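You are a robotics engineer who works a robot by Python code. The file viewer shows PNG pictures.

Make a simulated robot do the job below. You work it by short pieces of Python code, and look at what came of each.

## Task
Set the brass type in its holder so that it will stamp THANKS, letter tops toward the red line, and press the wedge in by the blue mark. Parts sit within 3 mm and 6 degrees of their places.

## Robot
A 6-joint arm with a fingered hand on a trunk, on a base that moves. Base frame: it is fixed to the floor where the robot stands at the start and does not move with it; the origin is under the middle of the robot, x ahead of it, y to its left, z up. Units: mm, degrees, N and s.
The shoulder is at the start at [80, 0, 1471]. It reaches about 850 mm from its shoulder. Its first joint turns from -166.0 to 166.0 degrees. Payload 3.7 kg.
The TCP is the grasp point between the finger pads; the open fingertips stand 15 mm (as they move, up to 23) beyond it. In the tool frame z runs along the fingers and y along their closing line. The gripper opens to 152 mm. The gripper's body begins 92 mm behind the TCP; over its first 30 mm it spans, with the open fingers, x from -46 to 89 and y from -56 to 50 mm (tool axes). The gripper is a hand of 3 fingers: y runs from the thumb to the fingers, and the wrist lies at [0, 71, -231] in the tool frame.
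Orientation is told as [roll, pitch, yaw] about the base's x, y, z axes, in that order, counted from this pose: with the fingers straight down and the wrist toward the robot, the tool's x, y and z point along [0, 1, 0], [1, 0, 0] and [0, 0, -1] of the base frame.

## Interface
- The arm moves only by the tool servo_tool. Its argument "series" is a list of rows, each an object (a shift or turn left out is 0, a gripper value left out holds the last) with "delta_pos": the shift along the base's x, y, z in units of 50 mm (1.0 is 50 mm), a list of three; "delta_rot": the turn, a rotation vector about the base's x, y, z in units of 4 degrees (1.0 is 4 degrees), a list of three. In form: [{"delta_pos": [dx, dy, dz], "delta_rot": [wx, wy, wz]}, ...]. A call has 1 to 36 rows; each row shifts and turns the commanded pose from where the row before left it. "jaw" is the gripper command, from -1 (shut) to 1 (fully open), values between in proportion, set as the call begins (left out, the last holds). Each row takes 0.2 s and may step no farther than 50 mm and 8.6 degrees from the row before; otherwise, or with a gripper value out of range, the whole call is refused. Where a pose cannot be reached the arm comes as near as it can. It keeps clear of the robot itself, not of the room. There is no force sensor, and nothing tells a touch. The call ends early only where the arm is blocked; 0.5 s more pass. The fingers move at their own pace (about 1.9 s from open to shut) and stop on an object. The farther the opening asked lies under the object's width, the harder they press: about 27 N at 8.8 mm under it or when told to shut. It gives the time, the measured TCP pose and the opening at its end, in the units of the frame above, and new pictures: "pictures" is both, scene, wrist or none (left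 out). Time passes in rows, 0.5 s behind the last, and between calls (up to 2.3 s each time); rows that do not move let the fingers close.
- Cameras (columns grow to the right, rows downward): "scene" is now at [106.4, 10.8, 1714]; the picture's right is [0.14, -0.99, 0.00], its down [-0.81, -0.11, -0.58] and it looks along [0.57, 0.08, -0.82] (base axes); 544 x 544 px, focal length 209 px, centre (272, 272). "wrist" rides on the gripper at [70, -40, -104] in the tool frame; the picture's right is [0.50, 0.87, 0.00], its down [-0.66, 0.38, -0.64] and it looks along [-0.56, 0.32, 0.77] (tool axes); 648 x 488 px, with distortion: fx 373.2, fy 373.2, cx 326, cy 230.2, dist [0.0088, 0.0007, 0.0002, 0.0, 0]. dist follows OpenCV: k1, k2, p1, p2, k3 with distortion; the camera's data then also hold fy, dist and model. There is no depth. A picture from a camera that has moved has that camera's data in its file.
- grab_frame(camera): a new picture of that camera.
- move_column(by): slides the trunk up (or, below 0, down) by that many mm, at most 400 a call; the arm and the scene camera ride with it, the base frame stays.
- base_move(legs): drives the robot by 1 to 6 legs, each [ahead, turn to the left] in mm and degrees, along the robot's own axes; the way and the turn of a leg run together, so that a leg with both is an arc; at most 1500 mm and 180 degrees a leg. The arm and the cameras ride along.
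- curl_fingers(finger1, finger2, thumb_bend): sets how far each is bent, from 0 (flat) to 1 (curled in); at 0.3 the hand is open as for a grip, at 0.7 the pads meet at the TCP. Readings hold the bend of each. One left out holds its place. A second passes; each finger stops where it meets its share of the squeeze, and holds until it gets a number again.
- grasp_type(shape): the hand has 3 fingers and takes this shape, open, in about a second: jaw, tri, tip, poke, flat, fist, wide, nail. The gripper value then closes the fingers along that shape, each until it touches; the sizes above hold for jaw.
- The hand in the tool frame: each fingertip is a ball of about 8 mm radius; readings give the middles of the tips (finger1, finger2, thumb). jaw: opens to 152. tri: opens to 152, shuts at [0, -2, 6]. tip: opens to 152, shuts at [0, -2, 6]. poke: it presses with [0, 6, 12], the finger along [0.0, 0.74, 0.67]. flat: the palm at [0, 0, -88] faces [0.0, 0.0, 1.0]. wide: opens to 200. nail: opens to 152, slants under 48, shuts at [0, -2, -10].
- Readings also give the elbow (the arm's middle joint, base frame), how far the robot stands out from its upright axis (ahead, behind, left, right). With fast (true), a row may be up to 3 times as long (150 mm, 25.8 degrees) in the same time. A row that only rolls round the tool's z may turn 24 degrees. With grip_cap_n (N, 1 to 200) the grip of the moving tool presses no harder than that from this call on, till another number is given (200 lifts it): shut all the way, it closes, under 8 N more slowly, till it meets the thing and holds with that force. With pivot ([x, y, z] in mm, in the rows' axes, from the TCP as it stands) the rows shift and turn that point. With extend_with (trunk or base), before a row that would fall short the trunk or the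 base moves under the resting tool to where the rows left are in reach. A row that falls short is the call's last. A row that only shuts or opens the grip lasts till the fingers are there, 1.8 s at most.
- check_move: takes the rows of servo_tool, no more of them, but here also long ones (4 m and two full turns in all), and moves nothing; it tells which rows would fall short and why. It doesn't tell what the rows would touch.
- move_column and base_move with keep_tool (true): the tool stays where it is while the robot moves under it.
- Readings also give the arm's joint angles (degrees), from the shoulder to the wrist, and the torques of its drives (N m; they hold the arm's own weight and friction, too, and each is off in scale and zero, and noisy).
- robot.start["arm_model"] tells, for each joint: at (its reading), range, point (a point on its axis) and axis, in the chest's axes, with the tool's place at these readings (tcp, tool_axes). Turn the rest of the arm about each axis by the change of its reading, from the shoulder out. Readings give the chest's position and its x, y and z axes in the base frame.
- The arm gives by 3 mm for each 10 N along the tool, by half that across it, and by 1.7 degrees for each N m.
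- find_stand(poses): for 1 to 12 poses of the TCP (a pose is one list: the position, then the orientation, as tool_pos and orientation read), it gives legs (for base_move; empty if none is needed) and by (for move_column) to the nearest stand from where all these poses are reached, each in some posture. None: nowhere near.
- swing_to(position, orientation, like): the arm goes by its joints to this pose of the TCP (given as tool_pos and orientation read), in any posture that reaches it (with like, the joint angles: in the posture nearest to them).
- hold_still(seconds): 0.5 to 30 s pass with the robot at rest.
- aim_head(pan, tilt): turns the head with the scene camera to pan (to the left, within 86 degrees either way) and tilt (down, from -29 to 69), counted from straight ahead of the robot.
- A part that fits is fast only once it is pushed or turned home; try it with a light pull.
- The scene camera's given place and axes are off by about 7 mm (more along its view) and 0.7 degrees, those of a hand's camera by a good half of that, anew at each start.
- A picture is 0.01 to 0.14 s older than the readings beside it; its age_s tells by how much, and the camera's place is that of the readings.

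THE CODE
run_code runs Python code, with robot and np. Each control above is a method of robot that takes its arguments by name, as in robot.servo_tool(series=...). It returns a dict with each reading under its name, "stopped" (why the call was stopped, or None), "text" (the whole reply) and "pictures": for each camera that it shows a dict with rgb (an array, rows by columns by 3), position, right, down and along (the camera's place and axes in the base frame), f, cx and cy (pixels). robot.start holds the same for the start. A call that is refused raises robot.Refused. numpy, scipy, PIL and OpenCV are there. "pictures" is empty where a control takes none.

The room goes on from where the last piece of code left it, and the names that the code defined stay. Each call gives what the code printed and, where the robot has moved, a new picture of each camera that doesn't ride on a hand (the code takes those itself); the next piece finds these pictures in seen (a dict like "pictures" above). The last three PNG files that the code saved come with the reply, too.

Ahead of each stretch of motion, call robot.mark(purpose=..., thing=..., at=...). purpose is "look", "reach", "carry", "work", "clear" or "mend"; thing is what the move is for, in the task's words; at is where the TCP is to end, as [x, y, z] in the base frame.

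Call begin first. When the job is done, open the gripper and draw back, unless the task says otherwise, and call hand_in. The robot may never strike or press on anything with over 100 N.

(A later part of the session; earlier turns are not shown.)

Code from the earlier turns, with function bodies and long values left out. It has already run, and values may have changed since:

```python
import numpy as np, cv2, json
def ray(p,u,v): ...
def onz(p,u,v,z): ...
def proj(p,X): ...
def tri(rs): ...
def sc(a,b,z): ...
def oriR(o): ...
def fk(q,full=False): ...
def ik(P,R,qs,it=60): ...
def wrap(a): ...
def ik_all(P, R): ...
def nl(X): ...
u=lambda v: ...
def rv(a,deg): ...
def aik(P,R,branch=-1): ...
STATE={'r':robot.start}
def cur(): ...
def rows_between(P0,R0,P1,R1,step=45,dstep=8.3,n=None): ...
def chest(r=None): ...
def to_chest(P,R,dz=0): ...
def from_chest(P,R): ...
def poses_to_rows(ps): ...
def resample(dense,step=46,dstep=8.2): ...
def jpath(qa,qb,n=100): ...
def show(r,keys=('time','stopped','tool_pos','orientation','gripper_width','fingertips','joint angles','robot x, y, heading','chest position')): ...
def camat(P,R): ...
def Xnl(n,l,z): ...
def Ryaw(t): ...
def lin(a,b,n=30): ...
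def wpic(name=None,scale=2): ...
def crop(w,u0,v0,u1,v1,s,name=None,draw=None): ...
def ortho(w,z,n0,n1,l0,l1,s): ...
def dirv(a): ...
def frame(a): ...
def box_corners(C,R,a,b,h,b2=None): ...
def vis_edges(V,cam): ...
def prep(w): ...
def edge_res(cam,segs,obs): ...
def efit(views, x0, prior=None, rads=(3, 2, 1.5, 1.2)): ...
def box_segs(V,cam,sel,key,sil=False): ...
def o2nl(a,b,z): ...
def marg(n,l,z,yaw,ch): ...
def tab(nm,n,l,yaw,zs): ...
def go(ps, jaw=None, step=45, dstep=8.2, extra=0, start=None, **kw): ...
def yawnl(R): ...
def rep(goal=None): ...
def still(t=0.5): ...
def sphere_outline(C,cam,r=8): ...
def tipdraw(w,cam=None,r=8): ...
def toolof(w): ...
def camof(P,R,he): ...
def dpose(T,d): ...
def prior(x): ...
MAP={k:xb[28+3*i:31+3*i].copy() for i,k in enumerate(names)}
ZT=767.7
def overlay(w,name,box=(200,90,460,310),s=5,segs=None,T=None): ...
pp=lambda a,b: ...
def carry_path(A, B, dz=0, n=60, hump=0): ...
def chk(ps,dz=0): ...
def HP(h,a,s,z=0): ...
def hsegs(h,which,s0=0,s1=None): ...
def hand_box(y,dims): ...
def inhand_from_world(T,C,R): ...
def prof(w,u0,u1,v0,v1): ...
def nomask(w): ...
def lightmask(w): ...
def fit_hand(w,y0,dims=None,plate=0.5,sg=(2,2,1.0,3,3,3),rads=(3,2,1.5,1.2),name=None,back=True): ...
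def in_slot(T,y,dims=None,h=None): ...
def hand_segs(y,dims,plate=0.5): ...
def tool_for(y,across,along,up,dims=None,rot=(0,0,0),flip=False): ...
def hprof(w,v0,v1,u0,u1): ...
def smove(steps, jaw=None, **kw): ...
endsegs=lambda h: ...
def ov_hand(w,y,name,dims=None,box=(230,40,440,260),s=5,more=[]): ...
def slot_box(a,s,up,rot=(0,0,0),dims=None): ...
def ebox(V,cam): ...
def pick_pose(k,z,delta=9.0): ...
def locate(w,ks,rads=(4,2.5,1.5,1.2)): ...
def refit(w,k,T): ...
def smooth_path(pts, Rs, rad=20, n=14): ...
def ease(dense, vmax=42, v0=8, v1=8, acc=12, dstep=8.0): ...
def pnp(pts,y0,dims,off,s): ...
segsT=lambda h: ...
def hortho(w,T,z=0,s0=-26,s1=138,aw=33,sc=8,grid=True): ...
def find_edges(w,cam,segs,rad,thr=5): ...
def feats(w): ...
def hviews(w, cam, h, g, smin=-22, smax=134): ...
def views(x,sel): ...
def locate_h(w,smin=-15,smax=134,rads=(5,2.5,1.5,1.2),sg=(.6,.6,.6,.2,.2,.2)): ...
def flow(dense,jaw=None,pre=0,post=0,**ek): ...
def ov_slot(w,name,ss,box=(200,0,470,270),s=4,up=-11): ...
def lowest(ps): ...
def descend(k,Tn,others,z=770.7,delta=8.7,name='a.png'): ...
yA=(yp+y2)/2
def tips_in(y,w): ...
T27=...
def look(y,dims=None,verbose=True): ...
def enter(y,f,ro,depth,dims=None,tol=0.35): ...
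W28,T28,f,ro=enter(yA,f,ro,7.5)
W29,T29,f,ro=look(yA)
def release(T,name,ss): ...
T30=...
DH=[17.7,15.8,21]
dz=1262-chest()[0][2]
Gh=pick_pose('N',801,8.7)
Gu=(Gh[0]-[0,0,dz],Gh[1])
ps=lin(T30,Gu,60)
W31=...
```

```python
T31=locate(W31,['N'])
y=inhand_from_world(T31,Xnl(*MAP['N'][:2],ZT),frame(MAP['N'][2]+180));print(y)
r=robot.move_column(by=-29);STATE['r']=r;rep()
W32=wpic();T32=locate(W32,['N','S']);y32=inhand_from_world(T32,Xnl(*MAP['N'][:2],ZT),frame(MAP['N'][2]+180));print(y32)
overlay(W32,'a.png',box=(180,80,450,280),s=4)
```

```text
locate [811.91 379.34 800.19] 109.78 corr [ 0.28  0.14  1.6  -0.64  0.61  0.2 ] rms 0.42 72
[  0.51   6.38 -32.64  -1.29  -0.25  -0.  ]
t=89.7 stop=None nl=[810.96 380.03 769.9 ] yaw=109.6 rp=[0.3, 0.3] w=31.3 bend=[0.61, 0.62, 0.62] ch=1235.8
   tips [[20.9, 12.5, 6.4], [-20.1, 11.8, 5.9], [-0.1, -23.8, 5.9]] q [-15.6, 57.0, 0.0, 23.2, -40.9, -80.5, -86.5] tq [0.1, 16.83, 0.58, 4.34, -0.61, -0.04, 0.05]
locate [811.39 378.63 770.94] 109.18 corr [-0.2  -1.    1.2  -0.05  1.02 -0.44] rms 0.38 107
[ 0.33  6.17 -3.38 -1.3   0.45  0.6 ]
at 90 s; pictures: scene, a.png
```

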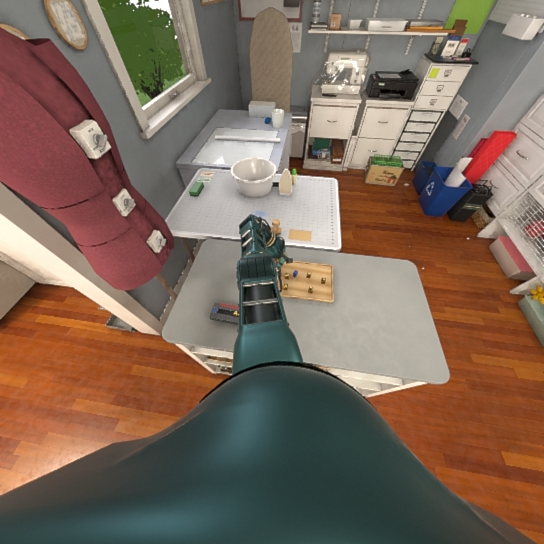

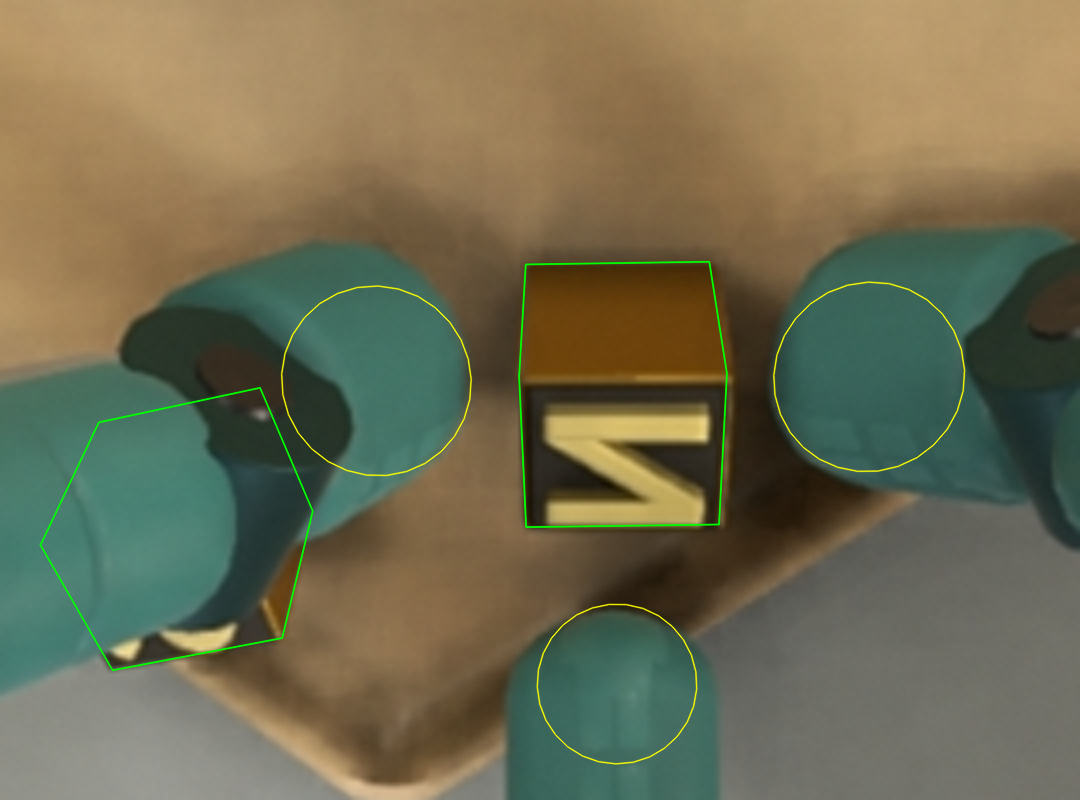

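```python
d=2.6*dirv(MAP['N'][2]+90)
r=robot.servo_tool(series=[{'delta_pos':(d/100).tolist()}]*2);STATE['r']=r;rep()
W32=wpic();T32=locate(W32,['N']);overlay(W32,'b.png',box=(220,80,450,280),s=4)
r=robot.curl_fingers(finger1=0.685,thumb_bend=0.652);STATE['r']=r;rep()
W33=wpic();W33['T']=T32;overlay(W33,'a.png',box=(220,80,450,280),s=4,segs=W32['segs'])
```

```text
t=90.3 stop=None nl=[812.11 382.22 768.9 ] yaw=109.6 rp=[0.5, 0.3] w=31.8 bend=[0.61, 0.62, 0.62] ch=1234.7
   tips [[20.9, 12.5, 6.4], [-20.1, 11.8, 5.9], [-0.1, -23.8, 5.9]] q [-15.8, 58.7, 0.0, 19.4, -41.1, -79.1, -85.0] tq [-0.07, 17.0, 0.66, 4.71, -0.49, -0.15, -0.01]
locate [813.86 382.48 767.36] 109.76 corr [ 1.04  0.27 -1.88 -1.24  3.01  0.11] rms 0.75 90
t=91.6 stop=None nl=[812.01 382.19 769.2 ] yaw=109.6 rp=[0.3, 0.3] w=16.1 bend=[0.64, 0.62, 0.64] ch=1234.7
   tips [[15.0, 8.8, 7.9], [-20.1, 11.8, 5.9], [0.2, -18.7, 6.3]] q [-15.8, 58.7, 0.0, 19.5, -41.1, -79.2, -85.1] tq [0.07, 17.03, 0.58, 4.12, -0.44, -0.04, 0.03]
at 92 s; pictures: scene, b.png, a.png
```

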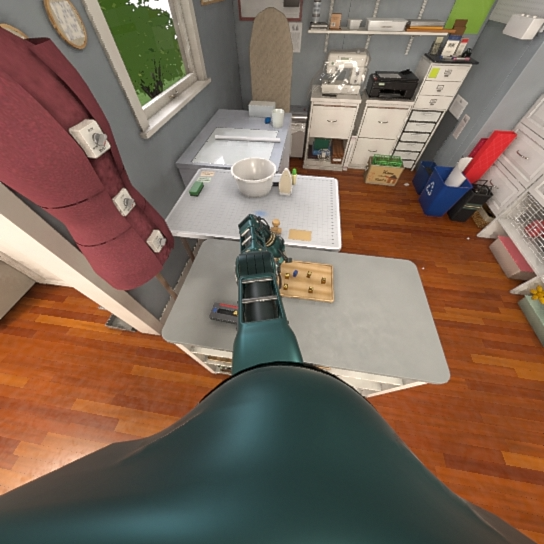

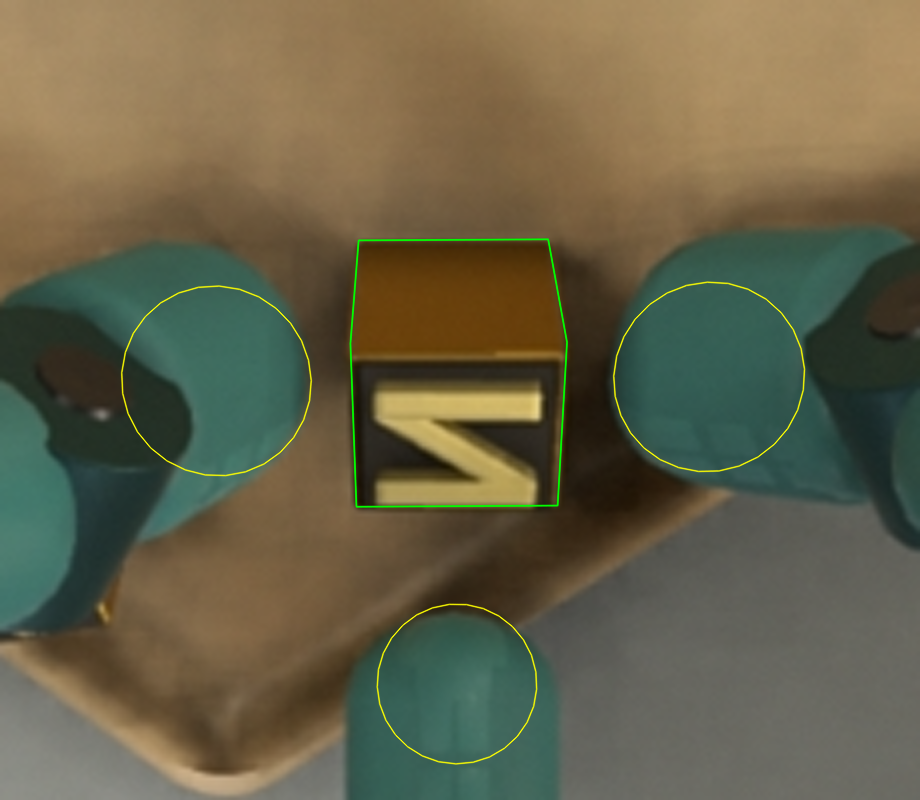

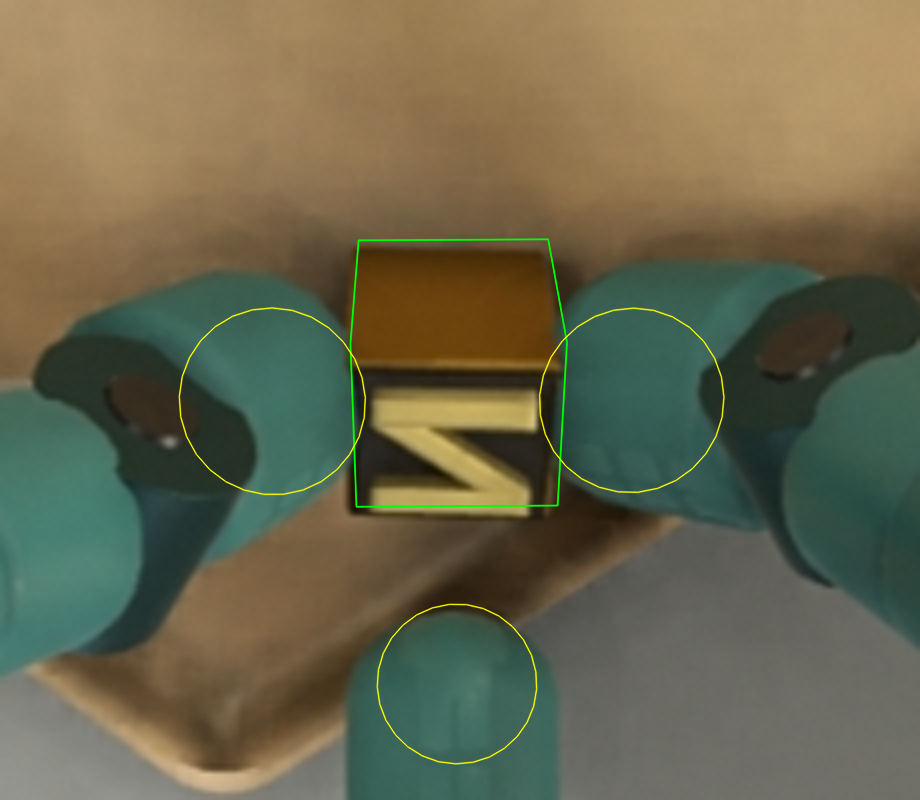

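```python
yN=np.array([-0.5,7.8,-2,0,1.5,0.])
Gh=tool_for(yN,0,60,19,dims=DH,flip=True)
robot.mark(purpose='carry',thing='brass type N',at=tool_for(yN,0,55.5,-7,dims=DH,flip=True)[0].tolist())
r=robot.move_column(by=55);STATE['r']=r;rep()
w=wpic();A=toolof(w)
ps=smooth_path([A[0],Gh[0]+[0,0,8],Gh[0]],[A[1],Gh[1],Gh[1]],rad=16)
if chk(ps)>2:
    flow(ps,v0=10,v1=4,acc=8,post=1)
    W34=wpic();T34=locate_h(W34);crop(W34,280,110,400,240,7,'a.png')
    y2=fit_hand(W34,yN,dims=DH,sg=(2,1,.7,2,3,3),name='b.png')
```

```text
t=92.8 stop=None nl=[812.92 382.92 822.8 ] yaw=109.6 rp=[0.4, 0.3] w=15.8 bend=[0.64, 0.61, 0.64] ch=1290.2
   tips [[15.8, 8.1, 8.9], [-21.8, 11.7, 6.2], [0.6, -17.7, 4.9]] q [-15.8, 59.2, 0.0, 18.1, -41.2, -78.5, -84.5] tq [0.04, 18.41, 0.6, 4.96, -0.56, -0.25, -0.04]
margin 13.2 max tilt 1.5 min z 811.4
t=95.3 stop=None nl=[580.73 508.36 812.5 ] yaw=146.9 rp=[0.8, -1.4] w=15.8 bend=[0.64, 0.61, 0.64] ch=1290.2 err=[0.58 1.21 1.08] [0.05 0.1  0.02]
   tips [[15.8, 8.1, 8.9], [-21.8, 11.7, 6.2], [0.6, -17.7, 4.9]] q [-42.3, 14.6, 0.0, 99.9, -38.3, -101.2, -116.7] tq [0.49, 9.51, 0.59, 5.0, -0.43, 0.24, 0.0]
locate [580.12 508.1  812.88] 146.9 corr [-0.7   0.56  0.17  0.18  0.08 -0.03] rms 0.13 164
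in hand top [ 0.06  6.11 -4.13] rot [1.28 7.35 0.63] foot [ -2.63   6.57 -24.95] rms 0.3 80
at 95 s; pictures: scene, a.png, b.png
```

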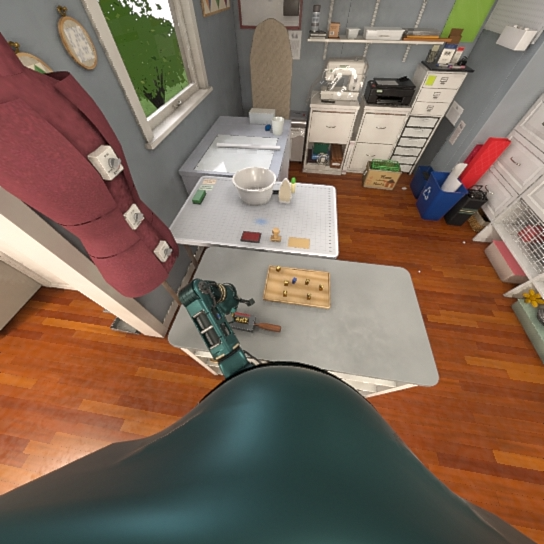

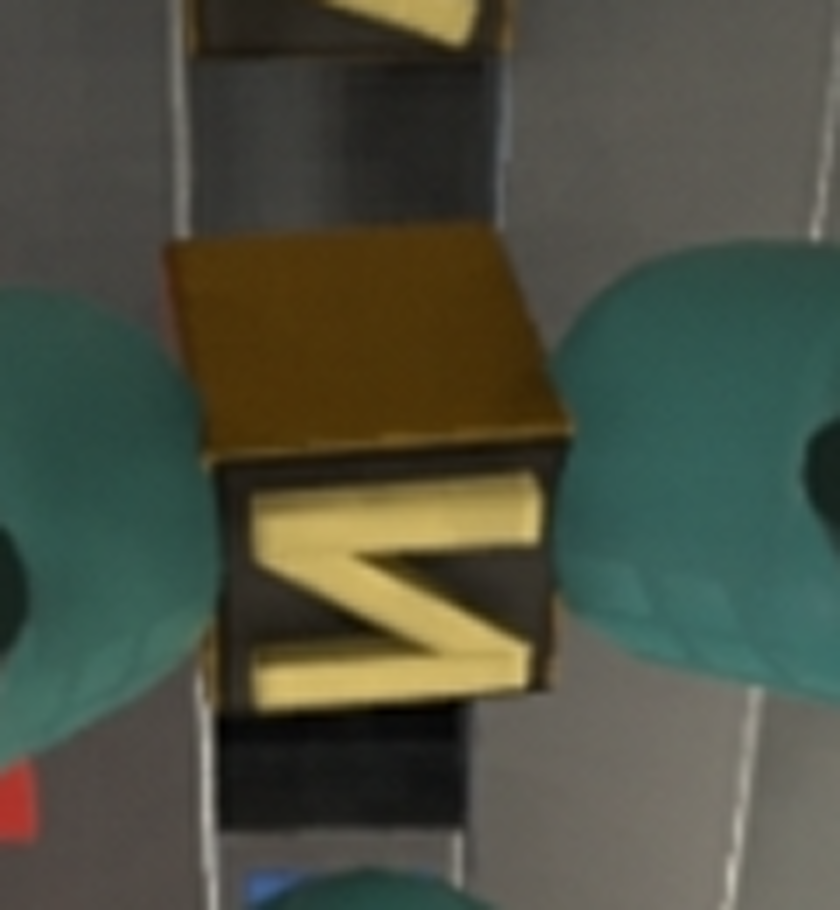

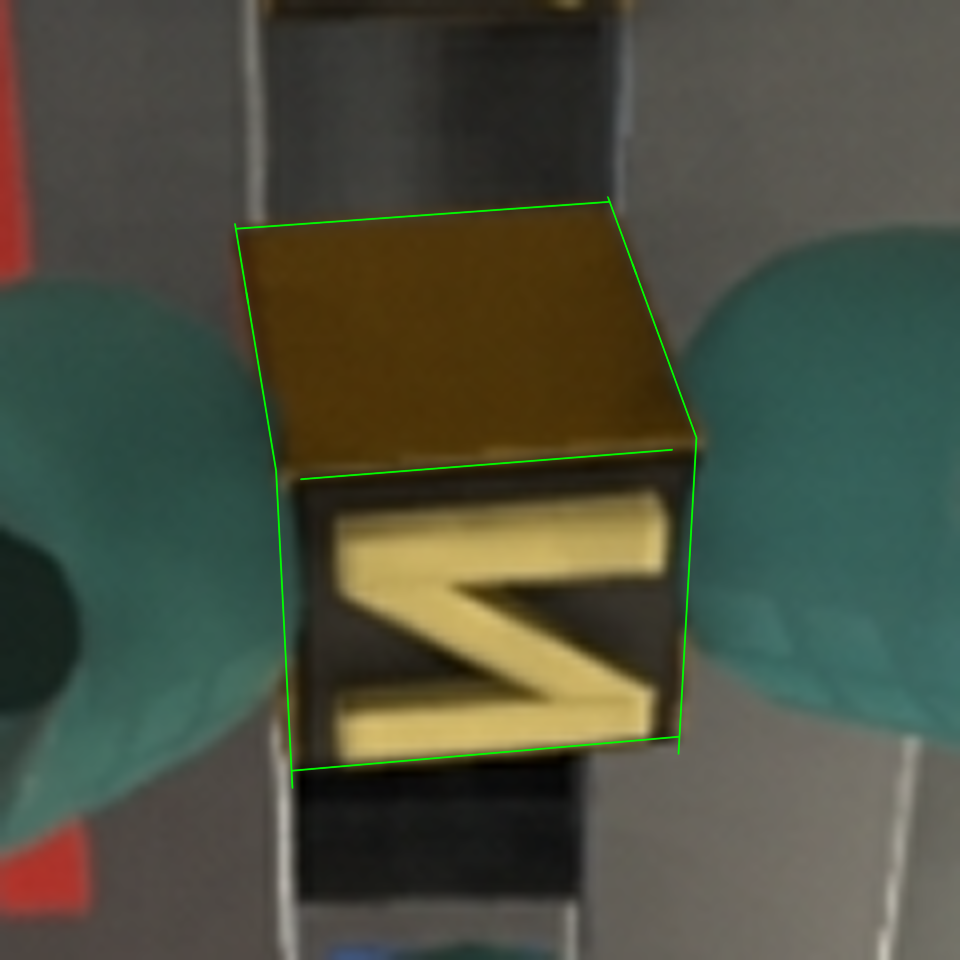

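```python
yp=pnp({5:(164,243),4:(497,222),1:(204,458),0:(574,428),3:(557,688),2:(210,715)},y2,DH,(280,110),7)
yN=(yp+y2)/2;tips_in(yN,W34);print(in_slot(T34,yN,DH))
G=tool_for(yN,0.3,60,3,dims=DH,flip=True);ps=lin(T34,G)
if chk(ps)>2:
    flow(ps,vmax=6,v0=4,v1=1.5,acc=1.5,dstep=3,post=2)
    W35,T35,f,ro=look(yN)
    ov_hand(W35,yN,'b.png',dims=DH,box=(250,20,440,250),s=4)
    W36,T36,f,ro=enter(yN,f,ro,7.3)
    ov_hand(W36,yN,'a.png',dims=DH,box=(250,20,440,250),s=4)
```

```text
pnp [ 0.23  6.27 -3.63  1.36  7.56  0.08] [ 0.35 -0.2  -0.33 -0.25 -0.03 -0.4  -0.18  0.05 -0.37  0.33  0.57  0.48]
tips in the type frame [array([15.32,  3.26, -3.14]), array([ -0.84, -30.96,  -1.72]), array([-14.89,   3.22,  -3.06])]
(array([ 1.3 , 62.13, 18.7 ]), array([-1.18, -5.71,  0.39]))
margin 13.7 max tilt 7.6 min z 797.4
t=96.5 stop=None nl=[581.37 504.99 795.1 ] yaw=146.2 rp=[2.5, -6.8] w=15.8 bend=[0.64, 0.61, 0.64] ch=1290.2 err=[-0.14 -0.39 -2.27] [-0.17 -0.28 -0.19]
   tips [[15.8, 8.1, 8.9], [-21.8, 11.7, 6.2], [0.6, -17.7, 4.9]] q [-38.8, 16.2, 0.0, 95.0, -32.9, -100.7, -117.4] tq [-0.05, 9.65, 0.62, 5.26, -0.5, 0.07, 0.02]
locate [581.67 504.91 797.01] 146.25 corr [-0.22 -0.76  1.12  0.11  0.04  0.04] rms 0.15 185
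   foot [ 0.56 59.55  2.64] rot [ 0.   -0.19 -0.13]
t=97.2 stop=None nl=[579.79 504.65 796.9 ] yaw=146.2 rp=[2.5, -6.8] w=15.8 bend=[0.64, 0.61, 0.64] ch=1290.2
   tips [[15.8, 8.1, 8.9], [-21.8, 11.7, 6.2], [0.6, -17.7, 4.9]] q [-38.9, 16.0, 0.0, 95.2, -32.9, -100.7, -117.3] tq [0.07, 9.9, 0.6, 4.69, -0.41, 0.19, 0.05]
locate [580.34 504.53 796.87] 146.25 corr [-0.35  0.06 -0.16  0.13 -0.02  0.04] rms 0.14 183
   foot [-0.71 59.13  2.49] rot [ 0.07 -0.28 -0.15]
t=97.9 stop=None nl=[580.52 504.69 795.4 ] yaw=146.2 rp=[2.5, -6.8] w=15.8 bend=[0.64, 0.61, 0.64] ch=1290.2
   tips [[15.8, 8.1, 8.9], [-21.8, 11.7, 6.2], [0.6, -17.7, 4.9]] q [-38.9, 16.0, 0.0, 95.0, -32.9, -100.6, -117.2] tq [0.14, 10.21, 0.61, 4.8, -0.44, 0.14, 0.02]
locate [580.55 504.76 796.06] 146.25 corr [-0.59  0.28  0.46  0.17 -0.01  0.04] rms 0.14 185
   foot [-0.53 59.36  1.68] rot [ 0.05 -0.23 -0.14]
t=98.6 stop=None nl=[582.34 505.22 795.2 ] yaw=146.2 rp=[2.5, -6.8] w=15.8 bend=[0.64, 0.61, 0.64] ch=1290.2
   tips [[15.8, 8.1, 8.9], [-21.8, 11.7, 6.2], [0.6, -17.7, 4.9]] q [-38.8, 16.2, 0.0, 94.7, -32.9, -100.4, -117.1] tq [0.16, 10.15, 0.57, 5.09, -0.45, 0.07, 0.0]
locate [581.66 505.04 795.79] 146.25 corr [-1.24  0.39  0.59  0.17 -0.01  0.01] rms 0.15 181
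   foot [ 0.57 59.7   1.41] rot [ 0.06 -0.27 -0.14]
not aligned
at 99 s; pictures: scene, b.png, a.png
```

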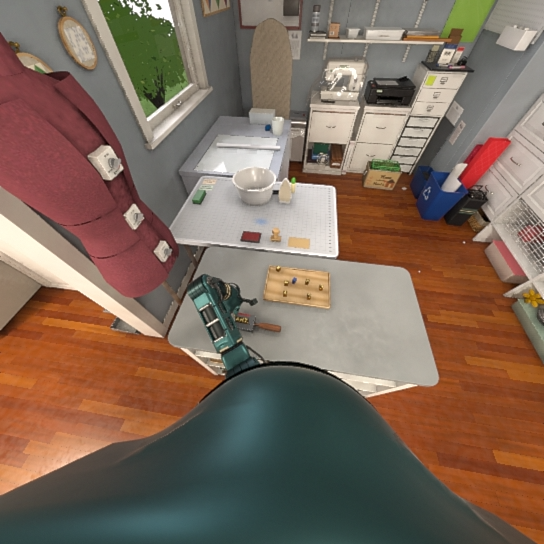

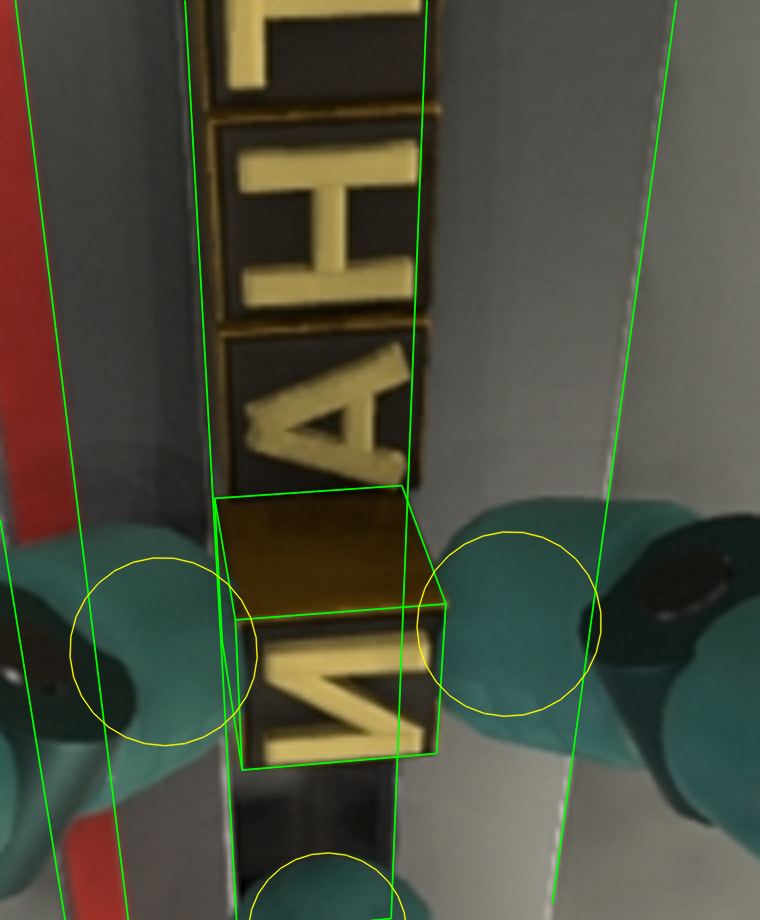

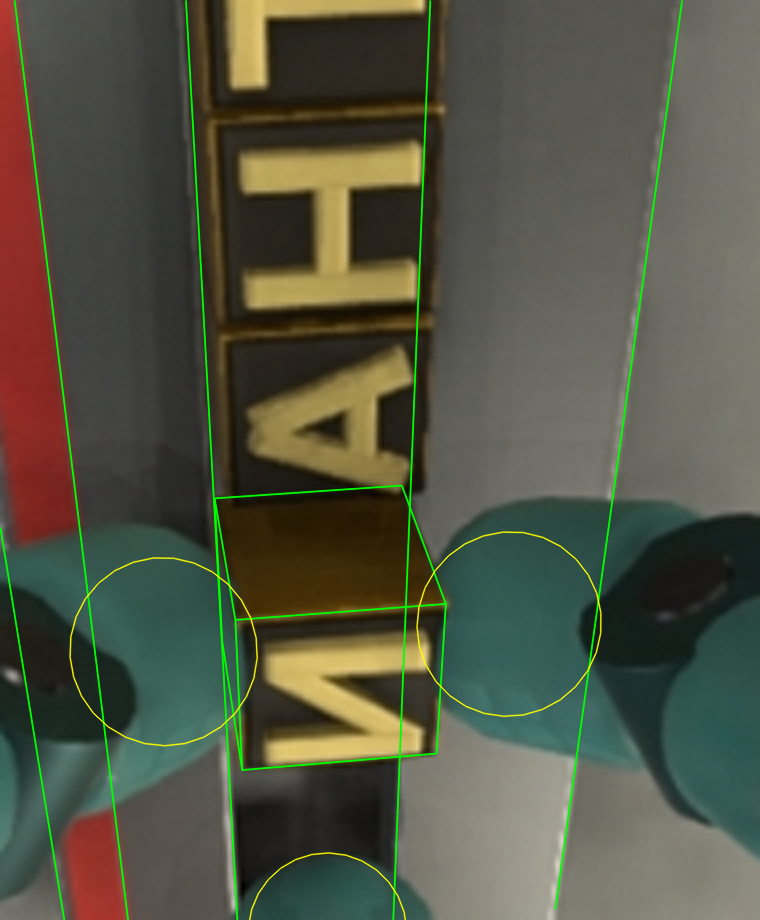

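```python
smove([(-0.45,0,-0.8),(0,0,-1.5),(0,0,-2)])
W36,T36,f,ro=look(yN)
def same_in_hand(wa,wb,box=(315,170,362,212)):
    a=cv2.cvtColor(wa['rgb'],cv2.COLOR_RGB2GRAY).astype(np.float32);b=cv2.cvtColor(wb['rgb'],cv2.COLOR_RGB2GRAY).astype(np.float32)
    u0,v0,u1,v1=box;m=cv2.matchTemplate(cv2.resize(b[v0-8:v1+8,u0-8:u1+8],None,fx=4,fy=4,interpolation=cv2.INTER_CUBIC),cv2.resize(a[v0:v1,u0:u1],None,fx=4,fy=4,interpolation=cv2.INTER_CUBIC),cv2.TM_CCOEFF_NORMED)
    _,s,_,loc=cv2.minMaxLoc(m);d=(np.array(loc)-32)/4;print('   shift in hand px',d,round(s,2));return d
d=same_in_hand(W34,W36)
if np.abs(d).max()<1.1:
    smove([(0,0,(-7.3-f[2])/2)]*2);W36,T36,f,ro=look(yN);d=same_in_hand(W34,W36)
ov_hand(W36,yN,'a.png',dims=DH,box=(250,20,440,250),s=4)
```

```text
t=99.6 stop=None nl=[581.49 505.56 792.2 ] yaw=146.2 rp=[2.5, -6.8] w=15.8 bend=[0.64, 0.61, 0.64] ch=1290.2
   tips [[15.8, 8.1, 8.9], [-21.8, 11.7, 6.2], [0.6, -17.7, 4.9]] q [-38.9, 15.9, 0.0, 94.3, -32.8, -99.9, -116.7] tq [0.04, 9.73, 0.61, 4.69, -0.43, 0.17, 0.04]
locate [580.81 505.02 792.09] 146.25 corr [-0.62  0.68  0.78  0.19 -0.01  0.  ] rms 0.16 187
   foot [-0.29 59.64 -2.29] rot [ 0.07 -0.23 -0.14]
   shift in hand px [0. 0.] 0.99
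t=100.4 stop=None nl=[580.71 504.44 787.1 ] yaw=146.2 rp=[2.8, -6.8] w=15.8 bend=[0.64, 0.61, 0.64] ch=1290.2
   tips [[15.8, 8.1, 8.9], [-21.8, 11.7, 6.2], [0.6, -17.7, 4.9]] q [-38.8, 15.7, 0.0, 93.5, -32.7, -99.0, -116.2] tq [0.13, 9.86, 0.58, 4.81, -0.43, 0.18, 0.03]
locate [580.79 504.2  787.03] 146.26 corr [-0.46 -0.53  0.48  0.23 -0.02  0.  ] rms 0.13 185
   foot [-0.28 58.79 -7.34] rot [-0.01 -0.18 -0.12]
   shift in hand px [0. 0.] 0.99
at 100 s; pictures: scene, a.png
```

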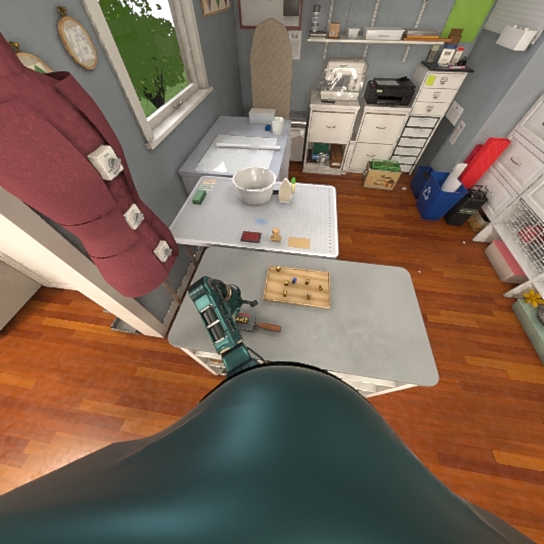

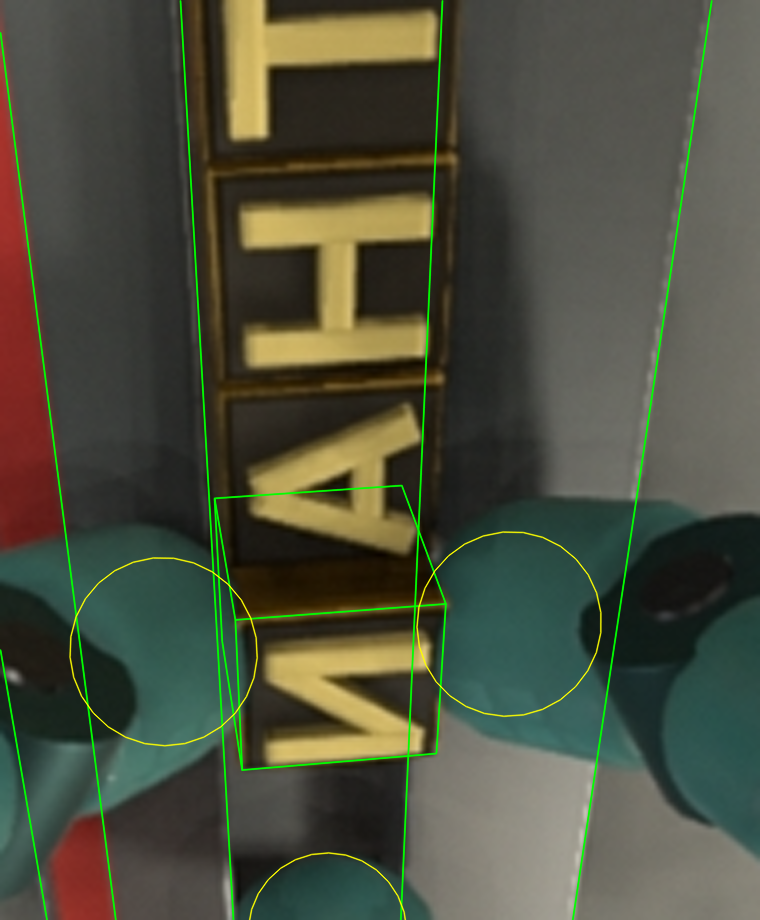

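```python
smove([(0.2,-1.7,0),(0,-1.4,0),(0,0,0)])
W37,T37,f,ro=look(yN);same_in_hand(W34,W37)
def release(T,name,ss,f2=None):
    robot.mark(purpose='clear',thing=name,at=(T[0]+[0,0,26]).tolist())
    r=robot.curl_fingers(finger1=0.612,thumb_bend=0.612,**({} if f2 is None else {'finger2':f2}));STATE['r']=r;rep()
    smove([(0,0.2,4),(0,0,9),(0,0,13)])
    w=wpic();T=locate_h(w);ov_slot(w,'a.png',ss,box=(200,0,470,290));return w,T
SS=[7.95+15.85*i for i in range(6)]
if f[1]<56.7: W38,T38=release(T37,'brass type N',SS[:4],f2=0.672)
```

```text
t=101.4 stop=None nl=[582.11 503.13 785.9 ] yaw=146.3 rp=[2.5, -6.8] w=15.8 bend=[0.64, 0.61, 0.66] ch=1290.2
   tips [[15.8, 8.1, 8.9], [-21.8, 11.7, 6.2], [0.1, -18.8, 7.1]] q [-38.4, 15.4, 0.0, 93.8, -32.6, -98.7, -116.5] tq [1.06, 9.13, 0.59, 4.49, -0.88, -0.22, -0.24]
locate [581.35 502.34 786.46] 146.3 corr [-0.64 -0.24  0.92  0.17 -0.01  0.03] rms 0.14 184
   foot [ 0.4  57.02 -7.93] rot [ 0.14 -0.21 -0.1 ]
   shift in hand px [-1.25  0.75] 0.97
at 101 s; pictures: scene
```

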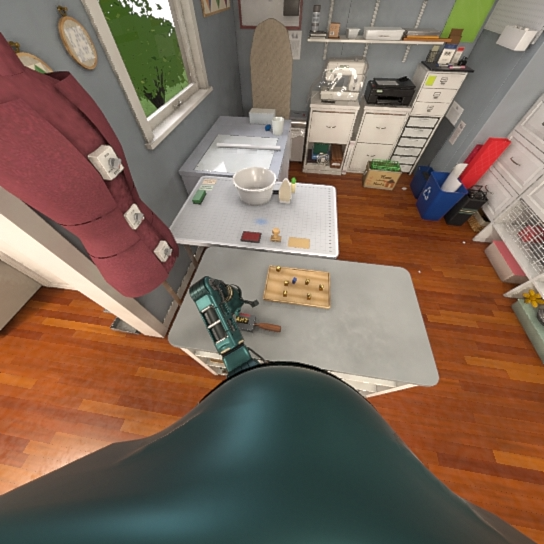

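```python
crop(W37,270,100,400,230,8,'a.png');
```

```text
at 101 s; pictures: a.png
```

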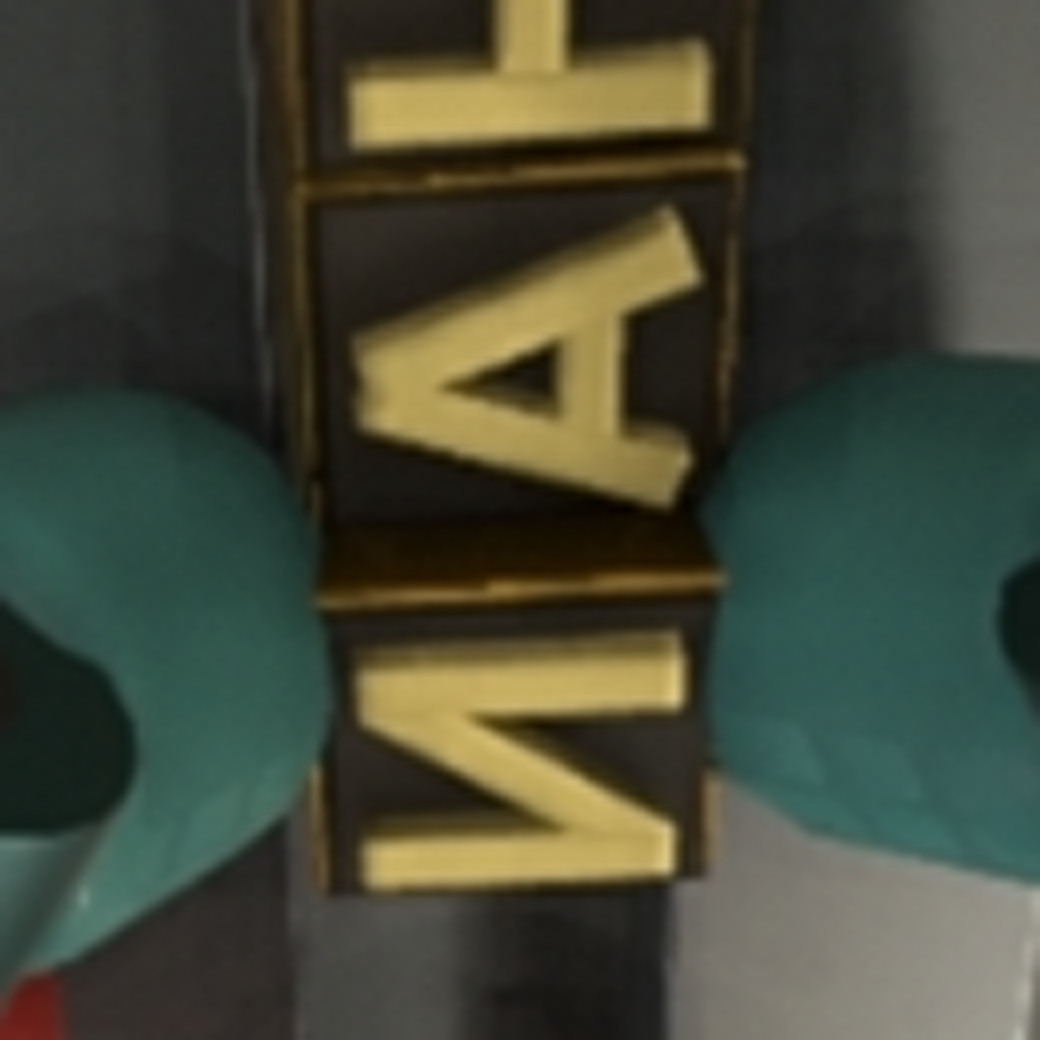

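```python
W38,T38=release(T37,'brass type N',SS[:4],f2=0.672)
```

```text
t=102.7 stop=None nl=[581.73 500.56 785.9 ] yaw=146.2 rp=[2.5, -6.9] w=29.8 bend=[0.6, 0.67, 0.61] ch=1290.2
   tips [[22.2, 12.9, 7.0], [-11.9, 6.4, 6.3], [-0.1, -25.7, 5.6]] q [-38.4, 15.4, 0.0, 93.9, -32.7, -98.8, -116.6] tq [0.06, 10.12, 0.61, 4.84, -0.42, 0.09, 0.0]
t=103.8 stop=None nl=[580.9  501.44 812.9 ] yaw=146.3 rp=[2.5, -6.9] w=29.2 bend=[0.61, 0.67, 0.61] ch=1290.2
   tips [[22.2, 12.9, 7.0], [-11.9, 6.4, 6.3], [-0.1, -25.7, 5.6]] q [-38.4, 16.5, 0.0, 98.0, -33.2, -103.2, -119.4] tq [-0.22, 10.55, 0.54, 4.55, -0.4, 0.04, 0.05]
locate [581.19 501.54 812.22] 146.28 corr [ 0.01  0.2  -0.4   0.13 -0.06 -0.01] rms 0.14 191
at 104 s; pictures: scene, a.png
```

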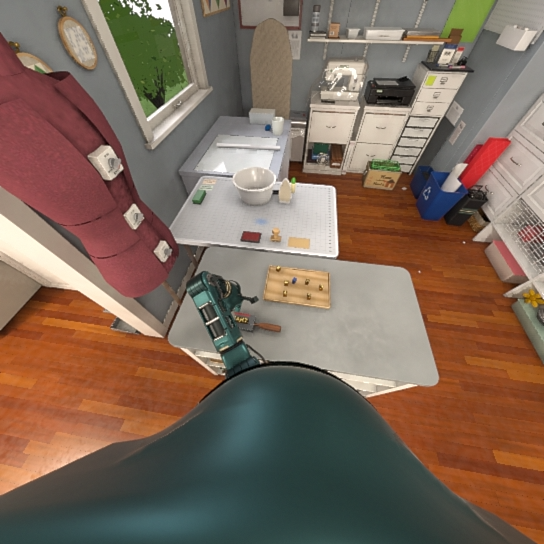

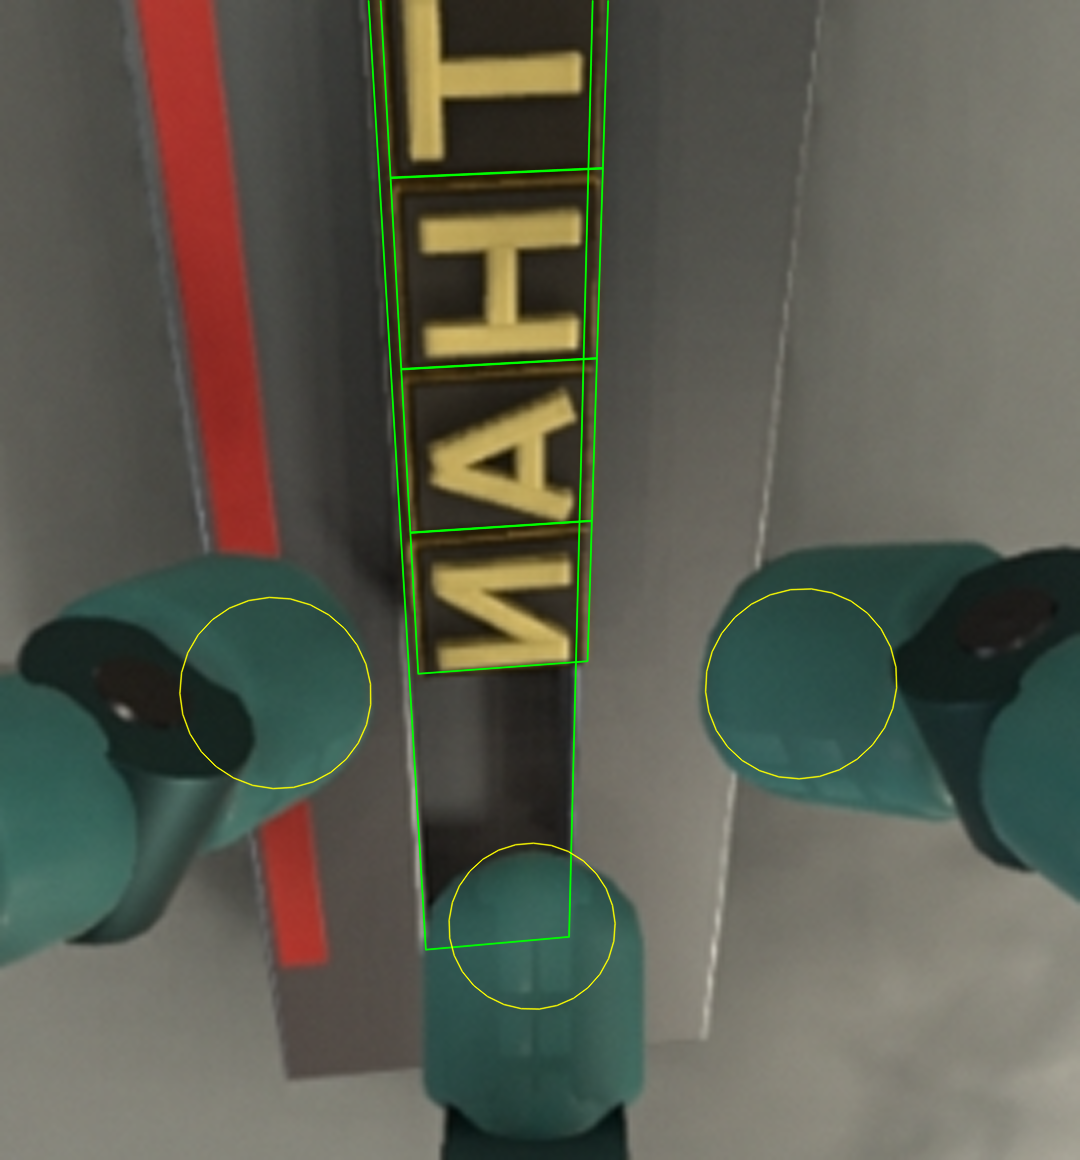

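```python
Gh=pick_pose('K',801,10.5)
print(aik(*to_chest(*pick_pose('K',769,10.5))))
ps=smooth_path([T38[0],Gh[0]+[0,0,14],Gh[0]],[T38[1],Gh[1],Gh[1]],rad=20)
if chk(ps)>2:
    robot.mark(purpose='reach',thing='brass type K',at=pick_pose('K',770,10.5)[0].tolist())
    flow(ps,v0=12,v1=6,acc=10,post=1)
    W39=wpic();T39=locate(W39,['K','F','S']);overlay(W39,'a.png',box=(130,0,520,330),s=3)
```

```text
(array([   1.72,   37.01,    0.  ,   52.05,  -29.63,  -60.73, -129.71]), np.float64(42.28976350523743))
margin 11.8 max tilt 7.3 min z 801.0
t=106.5 stop=None nl=[800.19 234.39 801.2 ] yaw=137.0 rp=[0.4, -0.3] w=29.2 bend=[0.61, 0.67, 0.61] ch=1290.2 err=[ 0.25 -0.48  0.2 ] [0.08 0.49 0.37]
   tips [[22.2, 12.9, 7.0], [-11.9, 6.4, 6.3], [-0.1, -25.7, 5.6]] q [1.7, 37.0, 0.0, 59.1, -27.7, -67.2, -134.1] tq [0.5, 14.52, 0.59, 5.46, -0.48, 0.43, 0.02]
locate [800.53 234.82 800.72] 137.26 corr [-0.21  0.58 -0.25 -0.01  0.13  0.22] rms 0.33 98
at 107 s; pictures: scene, a.png
```

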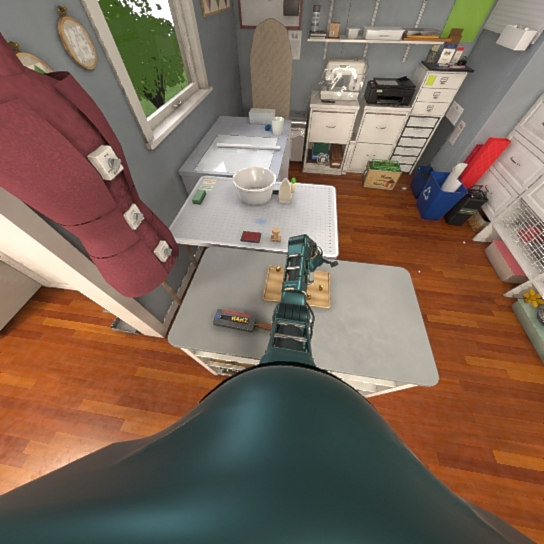

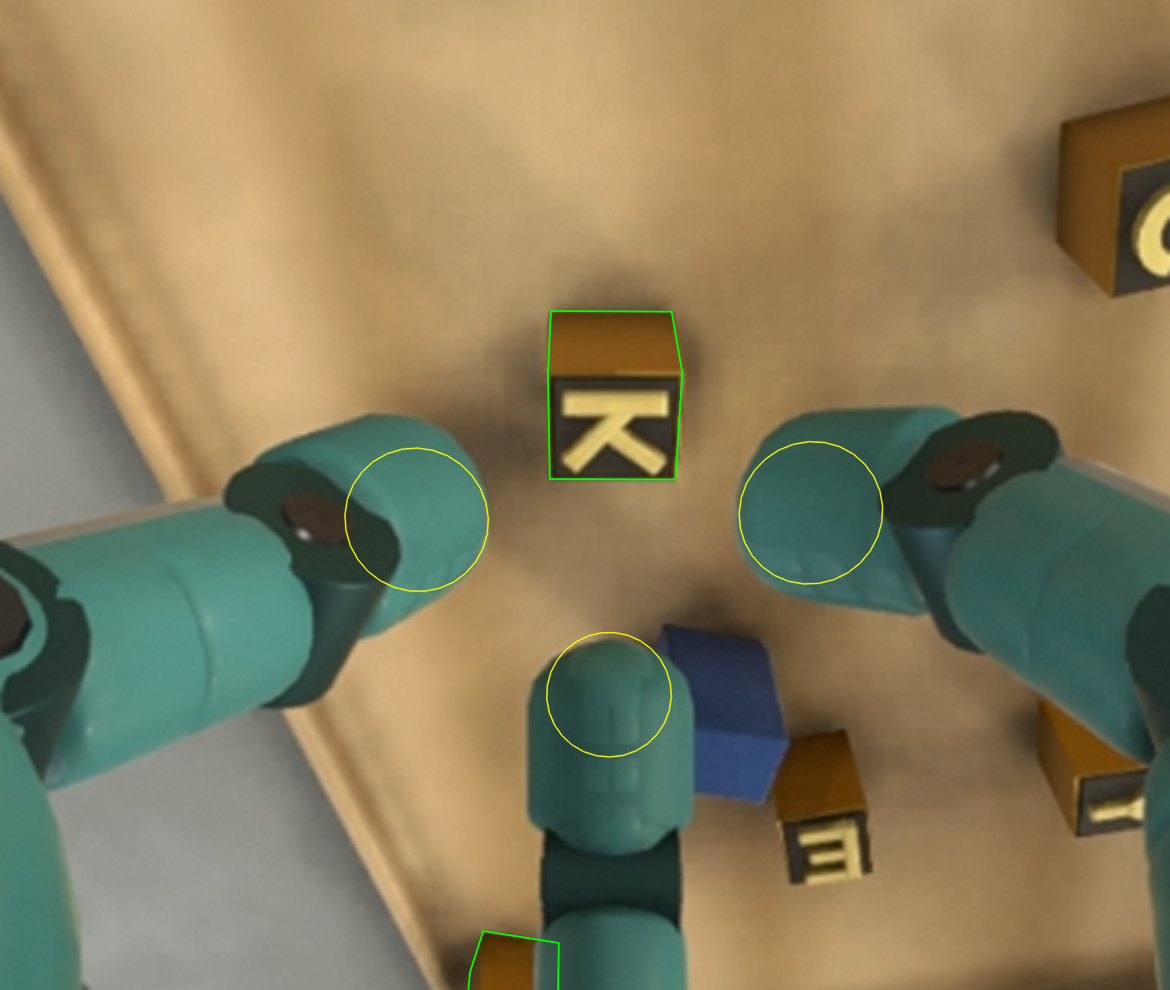

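```python
CURW=W39
W40,T40,y40=descend('K',T39,['F','S'],z=770.3,delta=10.5,name='b.png')
if abs(y40[0])<1.6 and abs(y40[1]-10.5)<2 and -4.2<y40[2]<-0.3:
    r=robot.curl_fingers(finger1=0.685,thumb_bend=0.652);STATE['r']=r;rep()
    W41=wpic();W41['T']=T40;overlay(W41,'a.png',box=(220,80,450,280),s=4,segs=W40['segs'])
```

```text
refit K [797.5  224.65 -13.2 ] [-0.01 -0.    0.16] 0.35 76
t=108.0 stop=None nl=[800.69 234.45 771.  ] yaw=136.2 rp=[-0.4, 0.3] w=29.2 bend=[0.61, 0.67, 0.61] ch=1290.2 err=[ 0.77 -0.41  0.7 ] [-0.08 -0.49 -0.51]
   tips [[22.2, 12.9, 7.0], [-11.9, 6.4, 6.3], [-0.1, -25.7, 5.6]] q [1.7, 36.6, 0.0, 53.2, -29.7, -61.2, -129.4] tq [0.0, 14.23, 0.6, 5.0, -0.48, 0.39, 0.06]
locate [799.38 234.13 770.8 ] 135.64 corr [-1.71  0.12 -0.35  0.02  0.02 -0.53] rms 0.55 111
type in hand frame [-0.51  9.67 -3.06  0.23 -0.47  1.08]
t=109.3 stop=None nl=[800.38 234.45 770.9 ] yaw=136.2 rp=[-0.3, 0.3] w=16.3 bend=[0.64, 0.67, 0.65] ch=1290.2
   tips [[15.2, 8.4, 7.7], [-11.9, 6.4, 6.3], [0.4, -19.0, 6.8]] q [1.7, 36.6, 0.0, 53.2, -29.7, -61.2, -129.5] tq [0.03, 14.76, 0.54, 5.32, -0.32, 0.31, 0.02]
at 109 s; pictures: scene, b.png, a.png
```

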